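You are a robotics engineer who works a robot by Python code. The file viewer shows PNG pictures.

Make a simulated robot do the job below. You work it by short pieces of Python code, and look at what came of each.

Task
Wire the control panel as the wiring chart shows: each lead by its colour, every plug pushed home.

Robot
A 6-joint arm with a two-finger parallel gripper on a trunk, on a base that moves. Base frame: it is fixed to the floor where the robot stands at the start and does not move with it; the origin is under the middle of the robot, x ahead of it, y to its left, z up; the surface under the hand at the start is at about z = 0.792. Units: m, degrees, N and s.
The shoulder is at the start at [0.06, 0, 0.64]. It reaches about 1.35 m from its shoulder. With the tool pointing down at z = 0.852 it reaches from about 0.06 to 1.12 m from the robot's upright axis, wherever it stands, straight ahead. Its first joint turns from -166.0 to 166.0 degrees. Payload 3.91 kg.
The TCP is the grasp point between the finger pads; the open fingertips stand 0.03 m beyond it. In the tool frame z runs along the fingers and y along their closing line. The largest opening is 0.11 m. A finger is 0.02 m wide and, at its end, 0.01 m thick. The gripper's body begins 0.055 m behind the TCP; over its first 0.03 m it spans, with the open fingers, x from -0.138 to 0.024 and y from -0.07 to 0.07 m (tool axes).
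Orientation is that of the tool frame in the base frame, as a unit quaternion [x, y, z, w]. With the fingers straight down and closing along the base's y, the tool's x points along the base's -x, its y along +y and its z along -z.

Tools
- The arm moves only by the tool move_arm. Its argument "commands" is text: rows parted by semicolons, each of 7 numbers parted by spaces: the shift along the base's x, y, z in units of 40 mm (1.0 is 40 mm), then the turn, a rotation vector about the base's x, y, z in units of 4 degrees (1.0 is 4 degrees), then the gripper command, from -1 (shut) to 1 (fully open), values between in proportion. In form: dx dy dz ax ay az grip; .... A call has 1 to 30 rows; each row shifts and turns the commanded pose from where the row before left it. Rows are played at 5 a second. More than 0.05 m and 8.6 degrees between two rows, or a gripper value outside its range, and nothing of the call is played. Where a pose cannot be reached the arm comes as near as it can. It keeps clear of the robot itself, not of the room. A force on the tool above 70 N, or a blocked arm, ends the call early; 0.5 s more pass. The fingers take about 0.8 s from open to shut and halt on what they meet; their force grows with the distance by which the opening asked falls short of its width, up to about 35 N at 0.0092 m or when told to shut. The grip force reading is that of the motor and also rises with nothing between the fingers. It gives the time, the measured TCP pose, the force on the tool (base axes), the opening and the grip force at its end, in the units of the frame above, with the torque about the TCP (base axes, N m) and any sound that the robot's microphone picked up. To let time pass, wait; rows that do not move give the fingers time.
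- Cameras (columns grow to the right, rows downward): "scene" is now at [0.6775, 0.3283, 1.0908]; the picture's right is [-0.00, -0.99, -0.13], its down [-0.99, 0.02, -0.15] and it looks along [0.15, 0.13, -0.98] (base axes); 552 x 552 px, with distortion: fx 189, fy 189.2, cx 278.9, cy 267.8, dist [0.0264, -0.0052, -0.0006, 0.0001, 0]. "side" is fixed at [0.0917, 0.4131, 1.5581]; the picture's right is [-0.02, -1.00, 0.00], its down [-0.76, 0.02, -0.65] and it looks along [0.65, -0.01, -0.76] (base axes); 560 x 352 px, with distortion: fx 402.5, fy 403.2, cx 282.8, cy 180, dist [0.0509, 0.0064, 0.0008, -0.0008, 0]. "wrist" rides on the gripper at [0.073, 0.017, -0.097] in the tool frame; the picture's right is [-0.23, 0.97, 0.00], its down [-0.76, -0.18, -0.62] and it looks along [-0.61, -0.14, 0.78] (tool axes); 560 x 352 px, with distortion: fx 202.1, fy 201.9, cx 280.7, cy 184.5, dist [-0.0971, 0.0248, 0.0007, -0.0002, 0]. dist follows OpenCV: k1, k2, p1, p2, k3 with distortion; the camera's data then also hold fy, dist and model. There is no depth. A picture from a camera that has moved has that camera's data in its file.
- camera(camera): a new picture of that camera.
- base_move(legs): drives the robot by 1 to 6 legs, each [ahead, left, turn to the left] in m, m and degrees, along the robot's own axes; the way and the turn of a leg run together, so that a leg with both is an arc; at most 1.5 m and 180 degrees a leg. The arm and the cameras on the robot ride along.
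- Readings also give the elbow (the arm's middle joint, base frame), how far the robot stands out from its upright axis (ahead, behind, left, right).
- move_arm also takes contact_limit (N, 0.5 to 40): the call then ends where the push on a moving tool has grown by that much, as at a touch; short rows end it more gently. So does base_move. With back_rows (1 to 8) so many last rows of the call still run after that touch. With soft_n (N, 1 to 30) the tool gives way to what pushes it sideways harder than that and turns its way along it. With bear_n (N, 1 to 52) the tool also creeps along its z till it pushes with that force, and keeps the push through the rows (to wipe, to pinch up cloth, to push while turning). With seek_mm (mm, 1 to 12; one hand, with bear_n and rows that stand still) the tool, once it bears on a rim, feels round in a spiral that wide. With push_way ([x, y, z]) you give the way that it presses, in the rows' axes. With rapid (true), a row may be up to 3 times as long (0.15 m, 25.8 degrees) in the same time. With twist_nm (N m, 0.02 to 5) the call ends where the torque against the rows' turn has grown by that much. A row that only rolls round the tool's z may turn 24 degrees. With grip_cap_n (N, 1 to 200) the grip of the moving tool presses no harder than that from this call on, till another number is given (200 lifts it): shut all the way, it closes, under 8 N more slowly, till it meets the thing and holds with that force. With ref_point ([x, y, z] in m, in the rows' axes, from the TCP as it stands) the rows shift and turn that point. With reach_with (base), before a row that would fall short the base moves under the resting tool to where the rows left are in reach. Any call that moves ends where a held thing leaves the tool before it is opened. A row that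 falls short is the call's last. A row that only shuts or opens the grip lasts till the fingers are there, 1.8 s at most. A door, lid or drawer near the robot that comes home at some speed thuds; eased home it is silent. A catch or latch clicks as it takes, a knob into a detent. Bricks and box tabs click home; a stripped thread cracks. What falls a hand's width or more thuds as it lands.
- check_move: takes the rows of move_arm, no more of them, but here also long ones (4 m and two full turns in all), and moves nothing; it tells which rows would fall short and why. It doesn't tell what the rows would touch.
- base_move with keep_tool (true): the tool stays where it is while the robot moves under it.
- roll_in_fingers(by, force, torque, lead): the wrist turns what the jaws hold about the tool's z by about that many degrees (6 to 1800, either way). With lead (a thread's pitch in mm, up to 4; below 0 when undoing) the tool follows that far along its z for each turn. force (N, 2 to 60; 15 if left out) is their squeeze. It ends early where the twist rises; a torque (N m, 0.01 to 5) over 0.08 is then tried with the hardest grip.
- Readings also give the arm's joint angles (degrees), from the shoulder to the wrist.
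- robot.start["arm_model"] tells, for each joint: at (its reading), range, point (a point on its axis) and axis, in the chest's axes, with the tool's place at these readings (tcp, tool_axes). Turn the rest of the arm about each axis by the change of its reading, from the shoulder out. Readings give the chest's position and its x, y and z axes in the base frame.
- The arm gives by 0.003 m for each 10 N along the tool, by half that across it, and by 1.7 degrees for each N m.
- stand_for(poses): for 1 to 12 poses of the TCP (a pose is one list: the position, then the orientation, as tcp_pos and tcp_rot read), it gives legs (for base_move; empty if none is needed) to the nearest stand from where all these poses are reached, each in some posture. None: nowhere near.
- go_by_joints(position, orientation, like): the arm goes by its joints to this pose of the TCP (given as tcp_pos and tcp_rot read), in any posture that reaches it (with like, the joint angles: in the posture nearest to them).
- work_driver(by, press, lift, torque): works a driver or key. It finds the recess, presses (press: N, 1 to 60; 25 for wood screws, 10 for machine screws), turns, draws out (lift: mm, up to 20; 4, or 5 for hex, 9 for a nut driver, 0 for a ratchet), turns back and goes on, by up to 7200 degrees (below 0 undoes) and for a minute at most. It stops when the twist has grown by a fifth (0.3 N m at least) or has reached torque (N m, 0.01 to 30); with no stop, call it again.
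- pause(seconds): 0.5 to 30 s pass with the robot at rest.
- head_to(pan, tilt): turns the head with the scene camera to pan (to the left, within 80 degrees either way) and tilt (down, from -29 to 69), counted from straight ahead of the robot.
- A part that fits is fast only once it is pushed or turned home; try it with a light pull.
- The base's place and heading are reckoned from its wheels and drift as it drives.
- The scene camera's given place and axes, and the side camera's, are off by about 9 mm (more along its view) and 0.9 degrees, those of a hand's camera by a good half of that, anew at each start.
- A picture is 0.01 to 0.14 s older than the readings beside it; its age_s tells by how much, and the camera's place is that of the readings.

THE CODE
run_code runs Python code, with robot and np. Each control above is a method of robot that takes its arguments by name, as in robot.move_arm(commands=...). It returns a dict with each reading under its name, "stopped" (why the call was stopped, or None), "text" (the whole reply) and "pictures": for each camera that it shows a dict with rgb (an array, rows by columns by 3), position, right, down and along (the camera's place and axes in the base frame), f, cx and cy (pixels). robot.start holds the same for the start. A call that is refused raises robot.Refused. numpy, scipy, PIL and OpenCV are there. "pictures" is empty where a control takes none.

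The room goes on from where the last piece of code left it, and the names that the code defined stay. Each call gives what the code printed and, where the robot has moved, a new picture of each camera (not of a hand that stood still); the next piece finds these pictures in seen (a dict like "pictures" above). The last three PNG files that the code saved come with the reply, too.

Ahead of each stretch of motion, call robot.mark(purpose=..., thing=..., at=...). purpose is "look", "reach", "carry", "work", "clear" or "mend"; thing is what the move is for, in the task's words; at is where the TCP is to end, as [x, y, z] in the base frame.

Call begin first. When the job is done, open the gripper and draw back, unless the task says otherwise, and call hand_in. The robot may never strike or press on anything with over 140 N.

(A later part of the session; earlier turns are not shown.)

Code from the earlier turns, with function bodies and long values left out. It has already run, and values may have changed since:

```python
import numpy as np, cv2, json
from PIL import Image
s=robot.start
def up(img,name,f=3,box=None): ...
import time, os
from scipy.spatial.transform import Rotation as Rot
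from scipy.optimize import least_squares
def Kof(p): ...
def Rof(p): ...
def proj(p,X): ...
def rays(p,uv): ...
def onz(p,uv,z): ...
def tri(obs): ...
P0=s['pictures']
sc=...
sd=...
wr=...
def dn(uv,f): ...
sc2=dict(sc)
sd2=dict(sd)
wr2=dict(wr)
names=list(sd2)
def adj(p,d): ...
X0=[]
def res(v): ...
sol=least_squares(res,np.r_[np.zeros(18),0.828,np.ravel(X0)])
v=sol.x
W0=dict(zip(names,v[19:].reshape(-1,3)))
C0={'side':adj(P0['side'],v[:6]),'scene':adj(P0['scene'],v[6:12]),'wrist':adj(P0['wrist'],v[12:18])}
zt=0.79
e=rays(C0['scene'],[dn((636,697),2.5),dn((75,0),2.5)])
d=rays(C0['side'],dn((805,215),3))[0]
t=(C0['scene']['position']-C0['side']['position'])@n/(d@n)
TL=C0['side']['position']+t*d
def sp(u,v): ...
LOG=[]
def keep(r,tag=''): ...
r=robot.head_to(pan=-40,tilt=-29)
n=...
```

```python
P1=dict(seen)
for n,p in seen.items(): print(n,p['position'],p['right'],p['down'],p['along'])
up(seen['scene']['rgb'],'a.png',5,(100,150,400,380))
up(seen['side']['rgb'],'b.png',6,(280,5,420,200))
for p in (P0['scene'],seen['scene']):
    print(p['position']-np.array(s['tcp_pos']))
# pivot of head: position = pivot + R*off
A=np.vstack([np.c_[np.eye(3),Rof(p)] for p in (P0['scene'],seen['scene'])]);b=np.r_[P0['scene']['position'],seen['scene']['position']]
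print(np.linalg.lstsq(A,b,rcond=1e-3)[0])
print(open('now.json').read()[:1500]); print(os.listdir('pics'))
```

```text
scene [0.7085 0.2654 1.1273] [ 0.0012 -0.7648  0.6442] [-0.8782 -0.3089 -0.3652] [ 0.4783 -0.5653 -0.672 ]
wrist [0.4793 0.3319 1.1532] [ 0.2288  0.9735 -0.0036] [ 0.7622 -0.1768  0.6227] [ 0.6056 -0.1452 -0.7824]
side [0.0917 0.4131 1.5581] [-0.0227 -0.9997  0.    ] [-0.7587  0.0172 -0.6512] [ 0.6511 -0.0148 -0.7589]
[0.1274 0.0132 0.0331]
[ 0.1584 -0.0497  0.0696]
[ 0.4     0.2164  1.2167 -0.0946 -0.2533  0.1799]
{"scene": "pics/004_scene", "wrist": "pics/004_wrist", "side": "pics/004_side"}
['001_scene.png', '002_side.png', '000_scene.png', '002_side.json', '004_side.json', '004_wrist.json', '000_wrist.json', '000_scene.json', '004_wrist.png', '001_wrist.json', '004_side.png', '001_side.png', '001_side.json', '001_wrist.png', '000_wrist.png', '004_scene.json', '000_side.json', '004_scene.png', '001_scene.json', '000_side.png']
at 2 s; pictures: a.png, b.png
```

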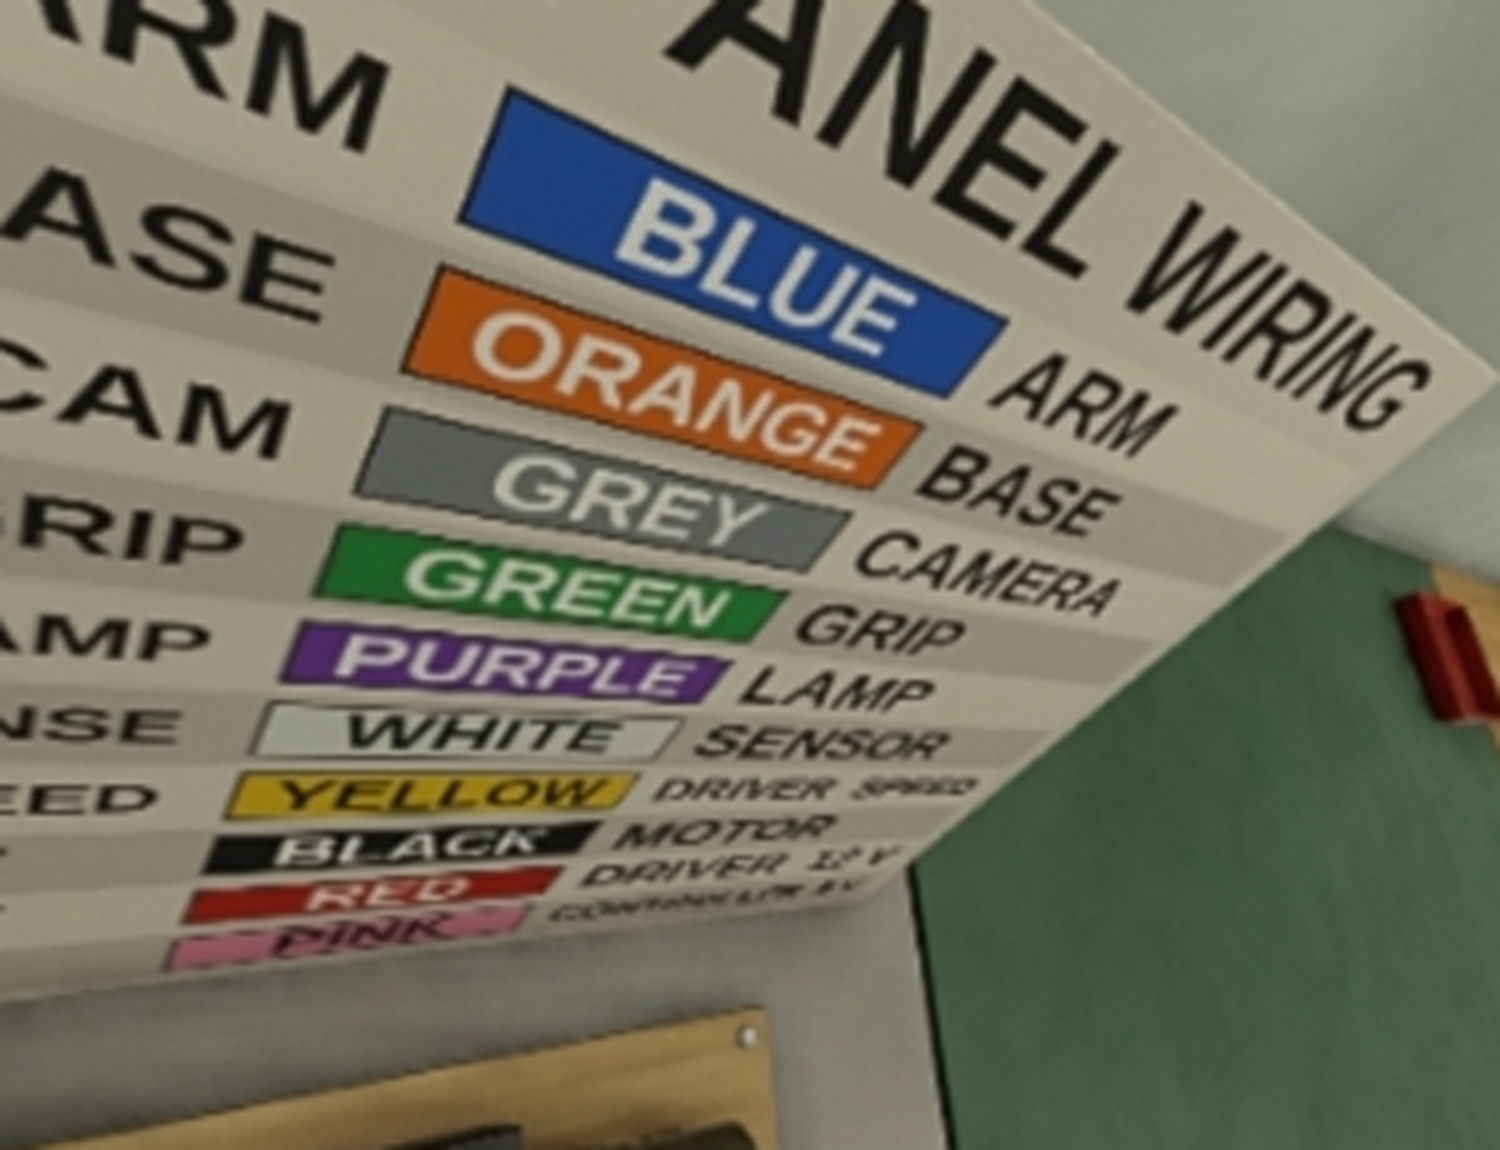

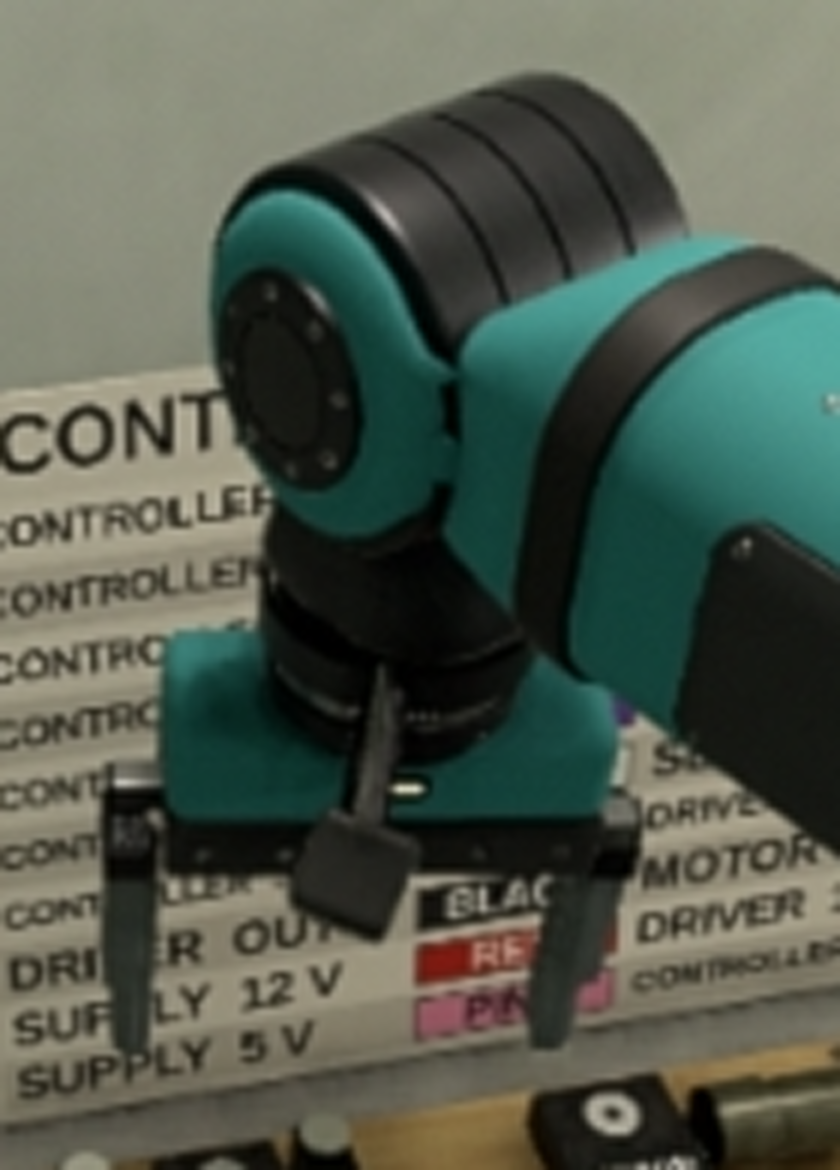

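```python
ang=np.radians(11.3); U=np.array([np.cos(ang),np.sin(ang),0]); V=np.array([-np.sin(ang),np.cos(ang),0]); Z=np.array([0,0,1.])
RT=np.c_[U,V,Z]
def T(X): return np.asarray(X)@RT      # base -> table axes
def B(x): return np.asarray(x,float)@RT.T    # table -> base
for k in names: print(k,T(W0[k]))
# wall corner
def plane(p,a,b):
    e=rays(p,[a,b]);n=np.cross(*e);return n/np.linalg.norm(n),p['position']
n1,o1=plane(C0['side'],dn((233,0),3),dn((400,405),3)); n2,o2=plane(C0['scene'],dn((0,343),2.5),dn((155,421),2.5))
for z in (0.8,0.9,1.0):
    xy=np.linalg.solve([n1[:2],n2[:2]],[n1@o1-n1[2]*z,n2@o2-n2[2]*z]);print('corner',T(np.r_[xy,z]))
# rectified top views
def ortho(p,z,u0,u1,v0,v1,res=0.0006):
    us=np.arange(u1,u0,-res);vs=np.arange(v1,v0,-res)
    g=np.stack(np.meshgrid(us,vs,indexing='ij'),-1).reshape(-1,2)
    X=B(np.c_[g,np.full(len(g),z)])
    Xc=(X-p['position'])@Rof(p); ok=Xc[:,2]>0.01
    x=Xc[:,0]/np.maximum(Xc[:,2],.01);y=Xc[:,1]/np.maximum(Xc[:,2],.01);k1,k2,p1,p2,k3=p['dist'];r2=x*x+y*y
    ok&=r2<5.5
    f=1+k1*r2+k2*r2*r2
    uu=p['f']*(x*f+2*p1*x*y+p2*(r2+2*x*x))+p['cx'];vv=p['fy']*(y*f+p1*(r2+2*y*y)+2*p2*x*y)+p['cy']
    uu[~ok]=-10
    im=cv2.remap(np.ascontiguousarray(p['rgb']),uu.reshape(len(us),-1).astype('f4'),vv.reshape(len(us),-1).astype('f4'),cv2.INTER_CUBIC)
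    return im
def grid(im,u0,u1,v0,v1,res,step=0.05):
    im=im.copy()
    for u in np.arange(np.ceil(u0/step)*step,u1,step):
        y=int(round((u1-u)/res));cv2.line(im,(0,y),(14,y),(255,255,0),1);cv2.putText(im,'%.3g'%u,(16,y+4),0,0.45,(255,255,0),1)
        for vv in np.arange(np.ceil(v0/step)*step,v1,step):
            x=int(round((v1-vv)/res));cv2.drawMarker(im,(x,y),(0,255,255),cv2.MARKER_CROSS,7,1)
    for vv in np.arange(np.ceil(v0/step)*step,v1,step):
        x=int(round((v1-vv)/res));cv2.putText(im,'%.3g'%round(vv,4),(x-16,14),0,0.45,(255,255,0),1)
    return im
def top(p,z,box,name,res=0.0006,step=0.05):
    im=grid(ortho(p,z,*box,res),*box,res,step);Image.fromarray(im).save(name);return im
top(C0['scene'],0.828,(0.44,0.8,-0.18,0.64),'a.png');top(C0['side'],0.828,(0.44,0.8,-0.18,0.64),'b.png');top(C0['side'],0.794,(0.68,1.1,0.15,0.66),'c.png',0.0005);
```

```text
cGRIP [0.601  0.3068 0.828 ]
cBASE [0.601  0.2678 0.8283]
cARM [0.601  0.2289 0.8283]
cSPEED [0.601  0.1895 0.8283]
cCAM [0.5503 0.3067 0.8283]
cSENSE [0.55   0.2675 0.8282]
cLAMP [0.5501 0.2286 0.8283]
c5V [0.5501 0.1898 0.8281]
s5V [0.5565 0.1175 0.8283]
s12V [0.5564 0.0765 0.8282]
dSPEED [0.5994 0.0028 0.8281]
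d12V [0.5527 0.0027 0.8283]
dOUT [ 0.5995 -0.0423  0.8282]
BASE [0.7002 0.3803 0.8283]
ARM [0.7003 0.2877 0.8281]
GRIP [0.7002 0.1946 0.8283]
LAMP [0.6398 0.1098 0.8281]
MOTOR [0.7005 0.0386 0.8282]
CAMERA [0.619  0.4385 0.8282]
SENSOR [0.5441 0.4089 0.8282]
chBL [0.7678 0.2712 0.8013]
tBL [1.0688 0.6106 0.7933]
scBL [0.7257 0.5125 0.8071]
scFL [0.499  0.5118 0.807 ]
scBR [ 0.726  -0.0741  0.8061]
scFR [ 0.4997 -0.0727  0.8066]
tFR [ 0.4688 -0.1688  0.7932]
corner [1.0682 0.6212 0.8   ]
corner [1.0647 0.6213 0.9   ]
corner [1.0611 0.6213 1.    ]
at 2 s; pictures: a.png, b.png, c.png
```

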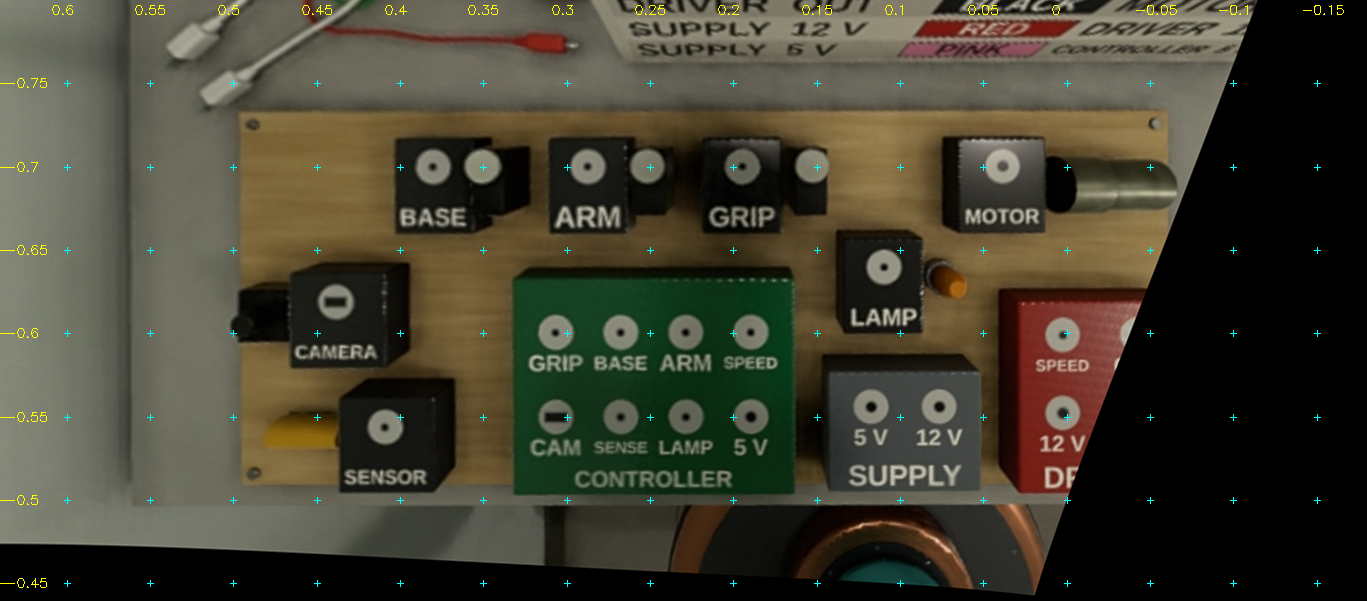

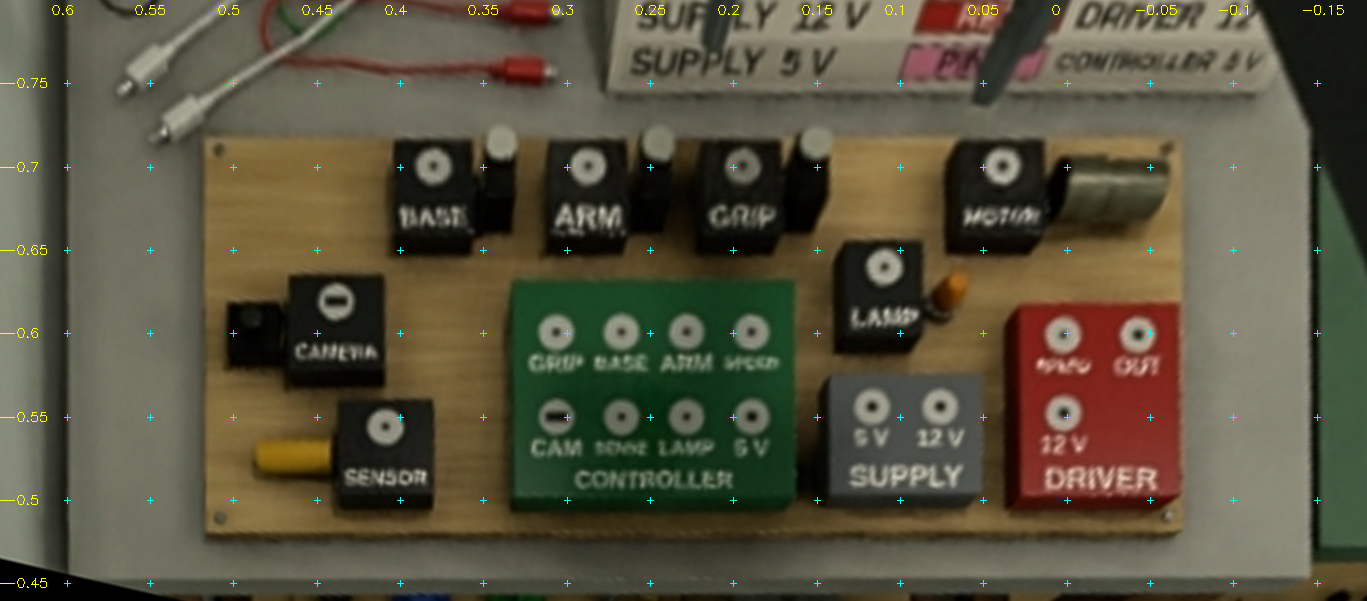

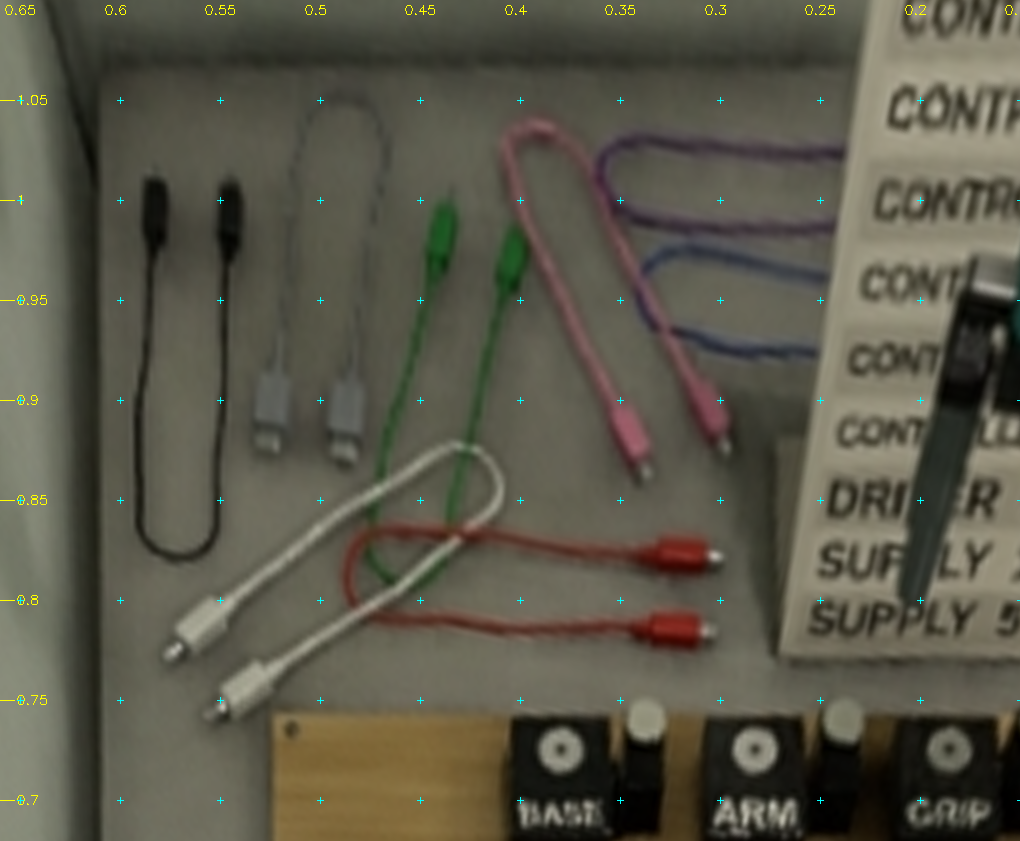

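```python
lib=r'''
from scipy.spatial.transform import Slerp
AM=robot.start['arm_model']; JI=[0,1,3,4,5,6]
Q0=np.array(AM['at'])[JI]; JP=np.array(AM['point'])[JI]; JA=np.array(AM['axis'])[JI]; JA/=np.linalg.norm(JA,axis=1)[:,None]; JR=np.array(AM['range'])[JI]
TCP0=np.array(AM['tcp']); TR0=Rot.from_matrix(np.array(AM['tool_axes']).T).as_matrix()
ST={'r':None,'head':(-40,-28.7)}
def upd(r):
    if 'tcp_pos' in r:
        ST['r']=r; ST['head']=tuple(r['head pan, tilt'])
    return r
def cur():
    r=ST['r']; return np.array(r['tcp_pos']),Rot.from_quat(r['tcp_rot']).as_matrix()
def curq(): return np.array(ST['r']['joint angles'])[JI]
def chest():
    r=ST['r']; return np.array(r['chest position']),Rot.from_matrix(np.array(r['chest axes']).T).as_matrix()
def rv(w):
    return cv2.Rodrigues(np.array(w,float))[0]
def fk(q,ch=None):
    c,C=ch or chest(); R=C.copy();t=c.copy();pts=[];axs=[]
    for i in range(6):
        pts.append(R@JP[i]+t);axs.append(R@JA[i])
        Ri=rv(JA[i]*np.radians(q[i]-Q0[i])); t=t+R@(JP[i]-Ri@JP[i]);R=R@Ri
    return R@TCP0+t,R@TR0,np.array(pts),np.array(axs)
def ik(p,R,q,ch=None,lim=True):
    q=np.array(q,float);ch=ch or chest()
    for it in range(60):
        p1,R1,pts,axs=fk(q,ch); e=np.r_[p-p1,0.3*cv2.Rodrigues(R@R1.T)[0].ravel()]
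        if np.linalg.norm(e)<2e-5:break
        J=np.r_[np.cross(axs,p1-pts).T,0.3*axs.T]
        dq=np.degrees(J.T@np.linalg.solve(J@J.T+1e-5*np.eye(6),e)); q+=dq*min(1,15/np.abs(dq).max())
        if lim:q=np.clip(q,JR[:,0],JR[:,1])
    return q,np.linalg.norm(e)
ZT=0.793;ZB=0.805;ZS=0.828
def abox(u0,u1,v0,v1,z0,z1): return (np.array([u0+u1,v0+v1,z0+z1])/2,np.eye(3),np.array([u1-u0,v1-v0,z1-z0])/2)
_l=np.arctan2(0.087,0.28)
ENV={'table':abox(.468,1.07,-.17,.611,.76,ZT),'board':abox(.49,.735,-.083,.521,ZT,ZB),'wallL':abox(-1,1.5,.621,1,0,2.5),'wallB':abox(1.076,1.5,-2,1,0,2.5),
 'chart':(np.array([.8145,.069,.939]),rv([0,_l,0]),np.array([.004,.203,.149])),'chartfoot':abox(.768,.885,-.134,.272,ZT,ZT+.008),
 'ctrl':abox(.504,.633,.164,.332,ZB,ZS),'supply':abox(.506,.576,.051,.143,ZB,ZS),'driver':abox(.505,.618,-.068,.028,ZB,ZS),'lamp':abox(.6,.656,.087,.132,ZB,ZS),'bulb':abox(.618,.638,.064,.084,ZB,.838),
 'motor':abox(.66,.718,.013,.066,ZB,ZS),'mot2':abox(.672,.704,-.06,.013,ZB,.836),'gripb':abox(.66,.718,.172,.217,ZB,ZS),'armb':abox(.66,.718,.265,.31,ZB,ZS),'baseb':abox(.66,.718,.358,.403,ZB,ZS),
 'sv1':abox(.672,.711,.145,.167,ZB,.848),'sv2':abox(.672,.711,.238,.26,ZB,.848),'sv3':abox(.672,.711,.331,.353,ZB,.848),'cam':abox(.58,.636,.411,.466,ZB,ZS),'cam2':abox(.59,.625,.47,.505,ZB,.825),'sensor':abox(.505,.561,.381,.437,ZB,ZS),'sens2':abox(.523,.543,.437,.49,ZB,.825)}
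def gbox(x,y,z,n): return np.stack(np.meshgrid(np.linspace(*x,n[0]),np.linspace(*y,n[1]),np.linspace(*z,n[2]),indexing='ij'),-1).reshape(-1,3)
HP=np.array([-.093,0,-.128])
def headR(pan,tilt):
    a,b=np.radians([pan,tilt]); al=np.array([np.sin(b),np.cos(b)*np.sin(a),np.cos(b)*np.cos(a)]); ri=np.array([0,-np.cos(a),np.sin(a)]); return np.c_[ri,np.cross(al,ri),al]
def handpts(w,head):
    f=gbox((-.01,.01),(w/2,w/2+.01),(-.055,.03),(2,2,8)); f=np.r_[f,f*[1,-1,1]]
    return {'fing':(f,0),'body':(gbox((-.024,.024),(-.061,.061),(-.115,-.055),(3,7,3)),0),'flange':(gbox((0,0),(0,0),(-.17,-.13),(1,1,3)),.043),'wrist':(np.array([[0,0,-.205]]),.06),
     'wcam':(np.array([[.08,.018,-.106]]),.02),'head':(HP+gbox((-.05,.05),(-.045,.02),(-.035,.085),(6,4,7))@headR(*head).T,0)}
def sdf(X,b):
    c,R,h=b;d=np.abs((X-c)@R)-h;return np.linalg.norm(np.maximum(d,0),axis=1)+np.minimum(d.max(1),0)
def clear(p,R,q=None,w=.03,head=None,ch=None):
    parts={k:(p+P@R.T,r) for k,(P,r) in handpts(w,head or ST['head']).items()}
    if q is not None:
        _,_,pts,_=fk(q,ch); parts['fore']=(pts[2]+np.linspace(0,.9,30)[:,None]*(pts[4]-pts[2]),.055); parts['upper']=(pts[1]+np.linspace(0,1,20)[:,None]*(pts[2]-pts[1]),.08)
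    out={}
    for k,(P,r) in parts.items():
        X=T(P);out[k]=min((float(sdf(X,b).min()-r),n) for n,b in ENV.items())
    return out
def g_of(w): return float(np.clip(w/0.055-1,-1,1))
ST['g']=1.0
def plan(wps,v=.036,w=6.5,sm=2.0,start=None):
    """wps: (pos,R,grip[,speed]); smooth samples, one per row"""
    p0,R0=start or cur(); L=[(p0,R0,ST['g'])]+[tuple(x[:3]) for x in wps]; ts=[0]
    for i,x in enumerate(wps):
        a,b=L[i],L[i+1]; vv=x[3] if len(x)>3 else v
        ts.append(ts[-1]+max(np.linalg.norm(b[0]-a[0])/vv,np.degrees(Rot.from_matrix(b[1]@a[1].T).magnitude())/w,1e-3))
    ts=np.array(ts);n=max(1,int(np.ceil(ts[-1]+sm)));ts*=(n-sm)/ts[-1] if n>sm else 1
    sl=Slerp(ts,Rot.from_matrix([x[1] for x in L]));Pm=np.array([x[0] for x in L]);G=np.array([x[2] for x in L]);out=[]
    for k in range(1,n+1):
        tt=np.clip(k-np.linspace(0,sm,15),0,ts[-1])
        out.append((np.array([np.interp(tt,ts,Pm[:,j]).mean() for j in range(3)]),sl(tt).mean().as_matrix(),float(np.interp(tt,ts,G).mean())))
    out[-1]=L[-1]
    return out
def rows_of(path,start=None):
    p,R=start or cur();rs=[]
    for p1,R1,g in path:
        rs.append(' '.join('%.5f'%x for x in np.r_[(p1-p)/.04,np.degrees(Rot.from_matrix(R1@R.T).as_rotvec())/4,np.clip(g,-1,1)]));p,R=p1,R1
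    return rs
def check(path,head=None,q=None,quiet=False,ch=None):
    q=curq() if q is None else q;worst={};em=0;qs=[]
    for i,(p,R,g) in enumerate(path):
        q,e=ik(p,R,q,ch);em=max(em,e);qs.append(q)
        for k,(d,n) in clear(p,R,q,max((g+1)*.055,.013),head,ch).items():
            if k not in worst or d<worst[k][0]:worst[k]=(d,n,i)
    qs=np.array(qs)
    if not quiet:
        print(len(path),'rows; ikerr %.4f'%em,'q end',np.round(q),'max dq',np.round(np.abs(np.diff(qs,axis=0)).max(0)) if len(qs)>1 else '','| J5',np.round([qs[:,4].min(),qs[:,4].max()]))
        print('  clear:',{k:'%.0f %s@%d'%(d*1000,n,i) for k,(d,n,i) in worst.items() if d<.05})
    return em,worst,q
def brief(r):
    print('t',r['time_s'],'tcpT',T(r['tcp_pos']),'F(T)',np.round(T(r['wrist_force']),1),'tq',r['wrist_torque'],'w',r['grip_width'],'gf',r['grip_force'],'stop:',r['stopped'])
    known=('time_s','tcp_pos','tcp_rot','wrist_force:','wrist_torque','grip_width','grip_force','joint angles','elbow','robot x','stands out','chest','head pan')
    for l in r['text'].split('\n'):
        if not l.startswith(known):print('   ',l)
def run(path,start=None,**kw):
    rs=rows_of(path,start);k=int(np.ceil(len(rs)/30));n=int(np.ceil(len(rs)/k))
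    for i in range(0,len(rs),n):
        r=upd(robot.move_arm(commands='; '.join(rs[i:i+n]),**kw));ST['g']=path[min(i+n,len(rs))-1][2]
        if r['stopped']:break
    brief(r);return r
def mark(purpose,thing,p): robot.mark(purpose=purpose,thing=thing,at=[round(float(x),4) for x in p])
SH=[]
def snap(tag='',cams=('scene','wrist','side')):
    d={'tag':tag,'p':cur()[0],'R':cur()[1],'head':ST['head'],'w':ST['r']['grip_width'],'r':{k:v for k,v in ST['r'].items() if k!='pictures'}}
    for c in cams:d[c]=robot.camera(camera=c)['pictures'][c]
    SH.append(d);print('snap',len(SH)-1,tag);return d
def toolR(az,th):
    """head side toward table azimuth az (deg from +u toward +v); fingers lean th deg that way"""
    a=B([np.cos(np.radians(az)),np.sin(np.radians(az)),0]);t=np.radians(th)
    z=-np.cos(t)*Z+np.sin(t)*a;x=-np.cos(t)*a-np.sin(t)*Z;return np.c_[x,np.cross(z,x),z]
'''
open('lib.py','w').write(lib);exec(lib)
upd(r)
print(fk(curq())[:2],cur())
SH.append({'tag':'start','p':np.array(s['tcp_pos']),'R':Rot.from_quat(s['tcp_rot']).as_matrix(),'head':(7.5,-8.8),'w':.11,**P0})
SH.append({'tag':'chart','p':cur()[0],'R':cur()[1],'head':ST['head'],'w':.11,**P1})
for d in SH:
    p=d['scene'];Rh=d['R'].T@Rof(p);print(Rh-headR(*d['head']),(d['R'].T@(p['position']-d['p'])-HP)@Rh)
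Rp=toolR(-90,35);G=B([.785,.325,.80]);pp=G-Rp@[.004,0,.026]
pre=pp+B([0,.02,.05])
path=plan([(pre+B([-.04,0,.1]),Rp,g_of(.04)),(pre,Rp,g_of(.03))]);check(path,head=(0,25))
print(clear(pp,Rp,ik(pp,Rp,curq())[0],.028,(0,25)))
print(robot.check_move(commands='; '.join(rows_of(path)))['text'])
```

```text
(array([0.5508, 0.3149, 1.0601]), array([[-1.    , -0.0001,  0.001 ],
       [-0.0001,  1.    , -0.0015],
       [-0.001 , -0.0015, -1.    ]])) (array([0.5501, 0.3152, 1.0573]), array([[-1.   ,  0.002, -0.002],
       [ 0.002,  1.   ,  0.   ],
       [ 0.002, -0.   , -1.   ]]))
[[-0.0021 -0.0001 -0.0004]
 [-0.0001 -0.002  -0.0001]
 [-0.0004  0.0007 -0.0001]] [-0.001  -0.0192  0.0997]
[[-0.0014 -0.0003 -0.0006]
 [ 0.0012 -0.002  -0.0005]
 [-0.0014 -0.0009 -0.0009]] [ 0.0008 -0.0208  0.0981]
19 rows; ikerr 0.0000 q end [-45.  29.  75. -29.  96. 126.] max dq [2. 2. 3. 3. 3. 7.] | J5 [ 86. 102.]
  clear: {'fing': '44 sv3@16', 'head': '23 chart@18'}
{'fing': (0.0002819332047378498, 'table'), 'body': (0.02754129520665032, 'baseb'), 'flange': (0.07938055948534485, 'baseb'), 'wrist': (0.10678045138006431, 'wallL'), 'wcam': (0.051536260683467464, 'table'), 'head': (0.005553452659972016, 'chart'), 'fore': (0.11996181444607129, 'sv3'), 'upper': (0.20042383178572748, 'table')}
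every row is in reach
at 2 s; pictures: scene, wrist, side
```

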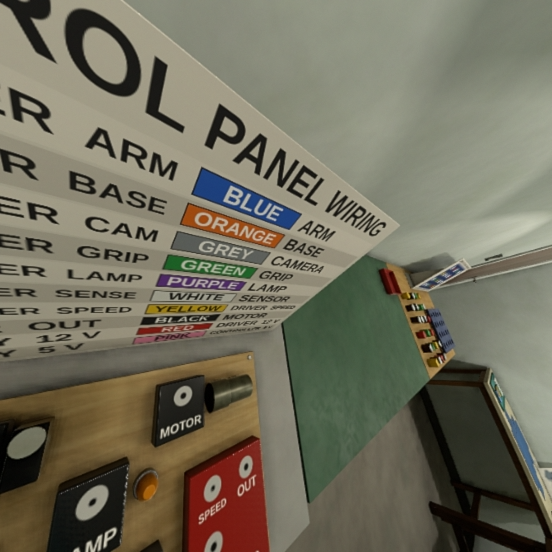

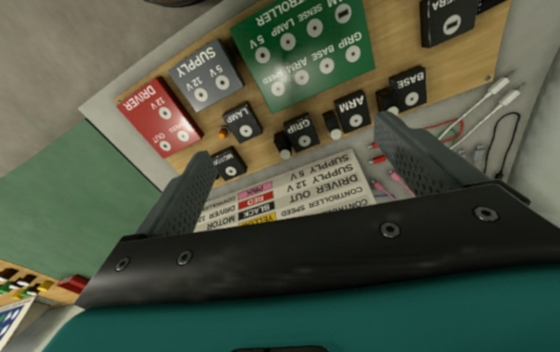

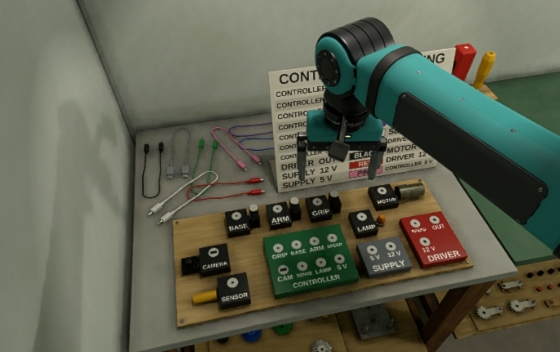

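```python
Rp=toolR(-90,44);G=B([.785,.325,.80]);pp=G-Rp@[.004,0,.026]
pre=pp+B([-.005,.03,.075])
path=plan([(pre+B([-.05,0,.08]),Rp,g_of(.04)),(pre,Rp,g_of(.03))]);em,wst,_=check(path,head=(0,25))
print(clear(pp,Rp,ik(pp,Rp,curq())[0],.028,(0,25)))
mark('reach','red lead, first plug',pre)
r=upd(robot.head_to(pan=0,tilt=25));brief(r);print(ST['head'])
d=snap('head25',('scene',))
if r['stopped'] is None and min(x[0] for x in wst.values())>0.02:
    r=run(path);d=snap('pre red1')
    up(d['side']['rgb'],'a.png',3);up(d['scene']['rgb'],'b.png',2.5);up(d['wrist']['rgb'],'c.png',2.5)
```

```text
19 rows; ikerr 0.0000 q end [-47.  31.  72. -35. 104. 126.] max dq [2. 3. 3. 3. 3. 7.] | J5 [ 86. 107.]
  clear: {'fing': '48 sv3@17', 'wrist': '48 wallL@16', 'head': '50 chart@18'}
{'fing': (-4.530942410857497e-05, 'table'), 'body': (0.017438084768663046, 'baseb'), 'flange': (0.0701941074490182, 'baseb'), 'wrist': (0.0784112756253263, 'wallL'), 'wcam': (0.029158817489818262, 'table'), 'head': (0.02044953850705139, 'chart'), 'fore': (0.11063216853629296, 'baseb'), 'upper': (0.191559031790084, 'table')}
t 3.2 tcpT [0.6012 0.2013 1.0574] F(T) [ 0.5 -0.4 -0.9] tq [-0.02, -0.05, 0.02] w 0.1099 gf 0.1 stop: None
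(0.1, 25.0)
snap 2 head25
t 8.4 tcpT [0.7811 0.3706 0.8965] F(T) [ 0.6 -0.5 -0.5] tq [-0.01, -0.01, -0.01] w 0.03 gf 0.0 stop: None
    joints allow a turn about the tool's z of: [30.0, -280.0]
snap 3 pre red1
at 8 s; pictures: scene, wrist, side, a.png, b.png, c.png
```

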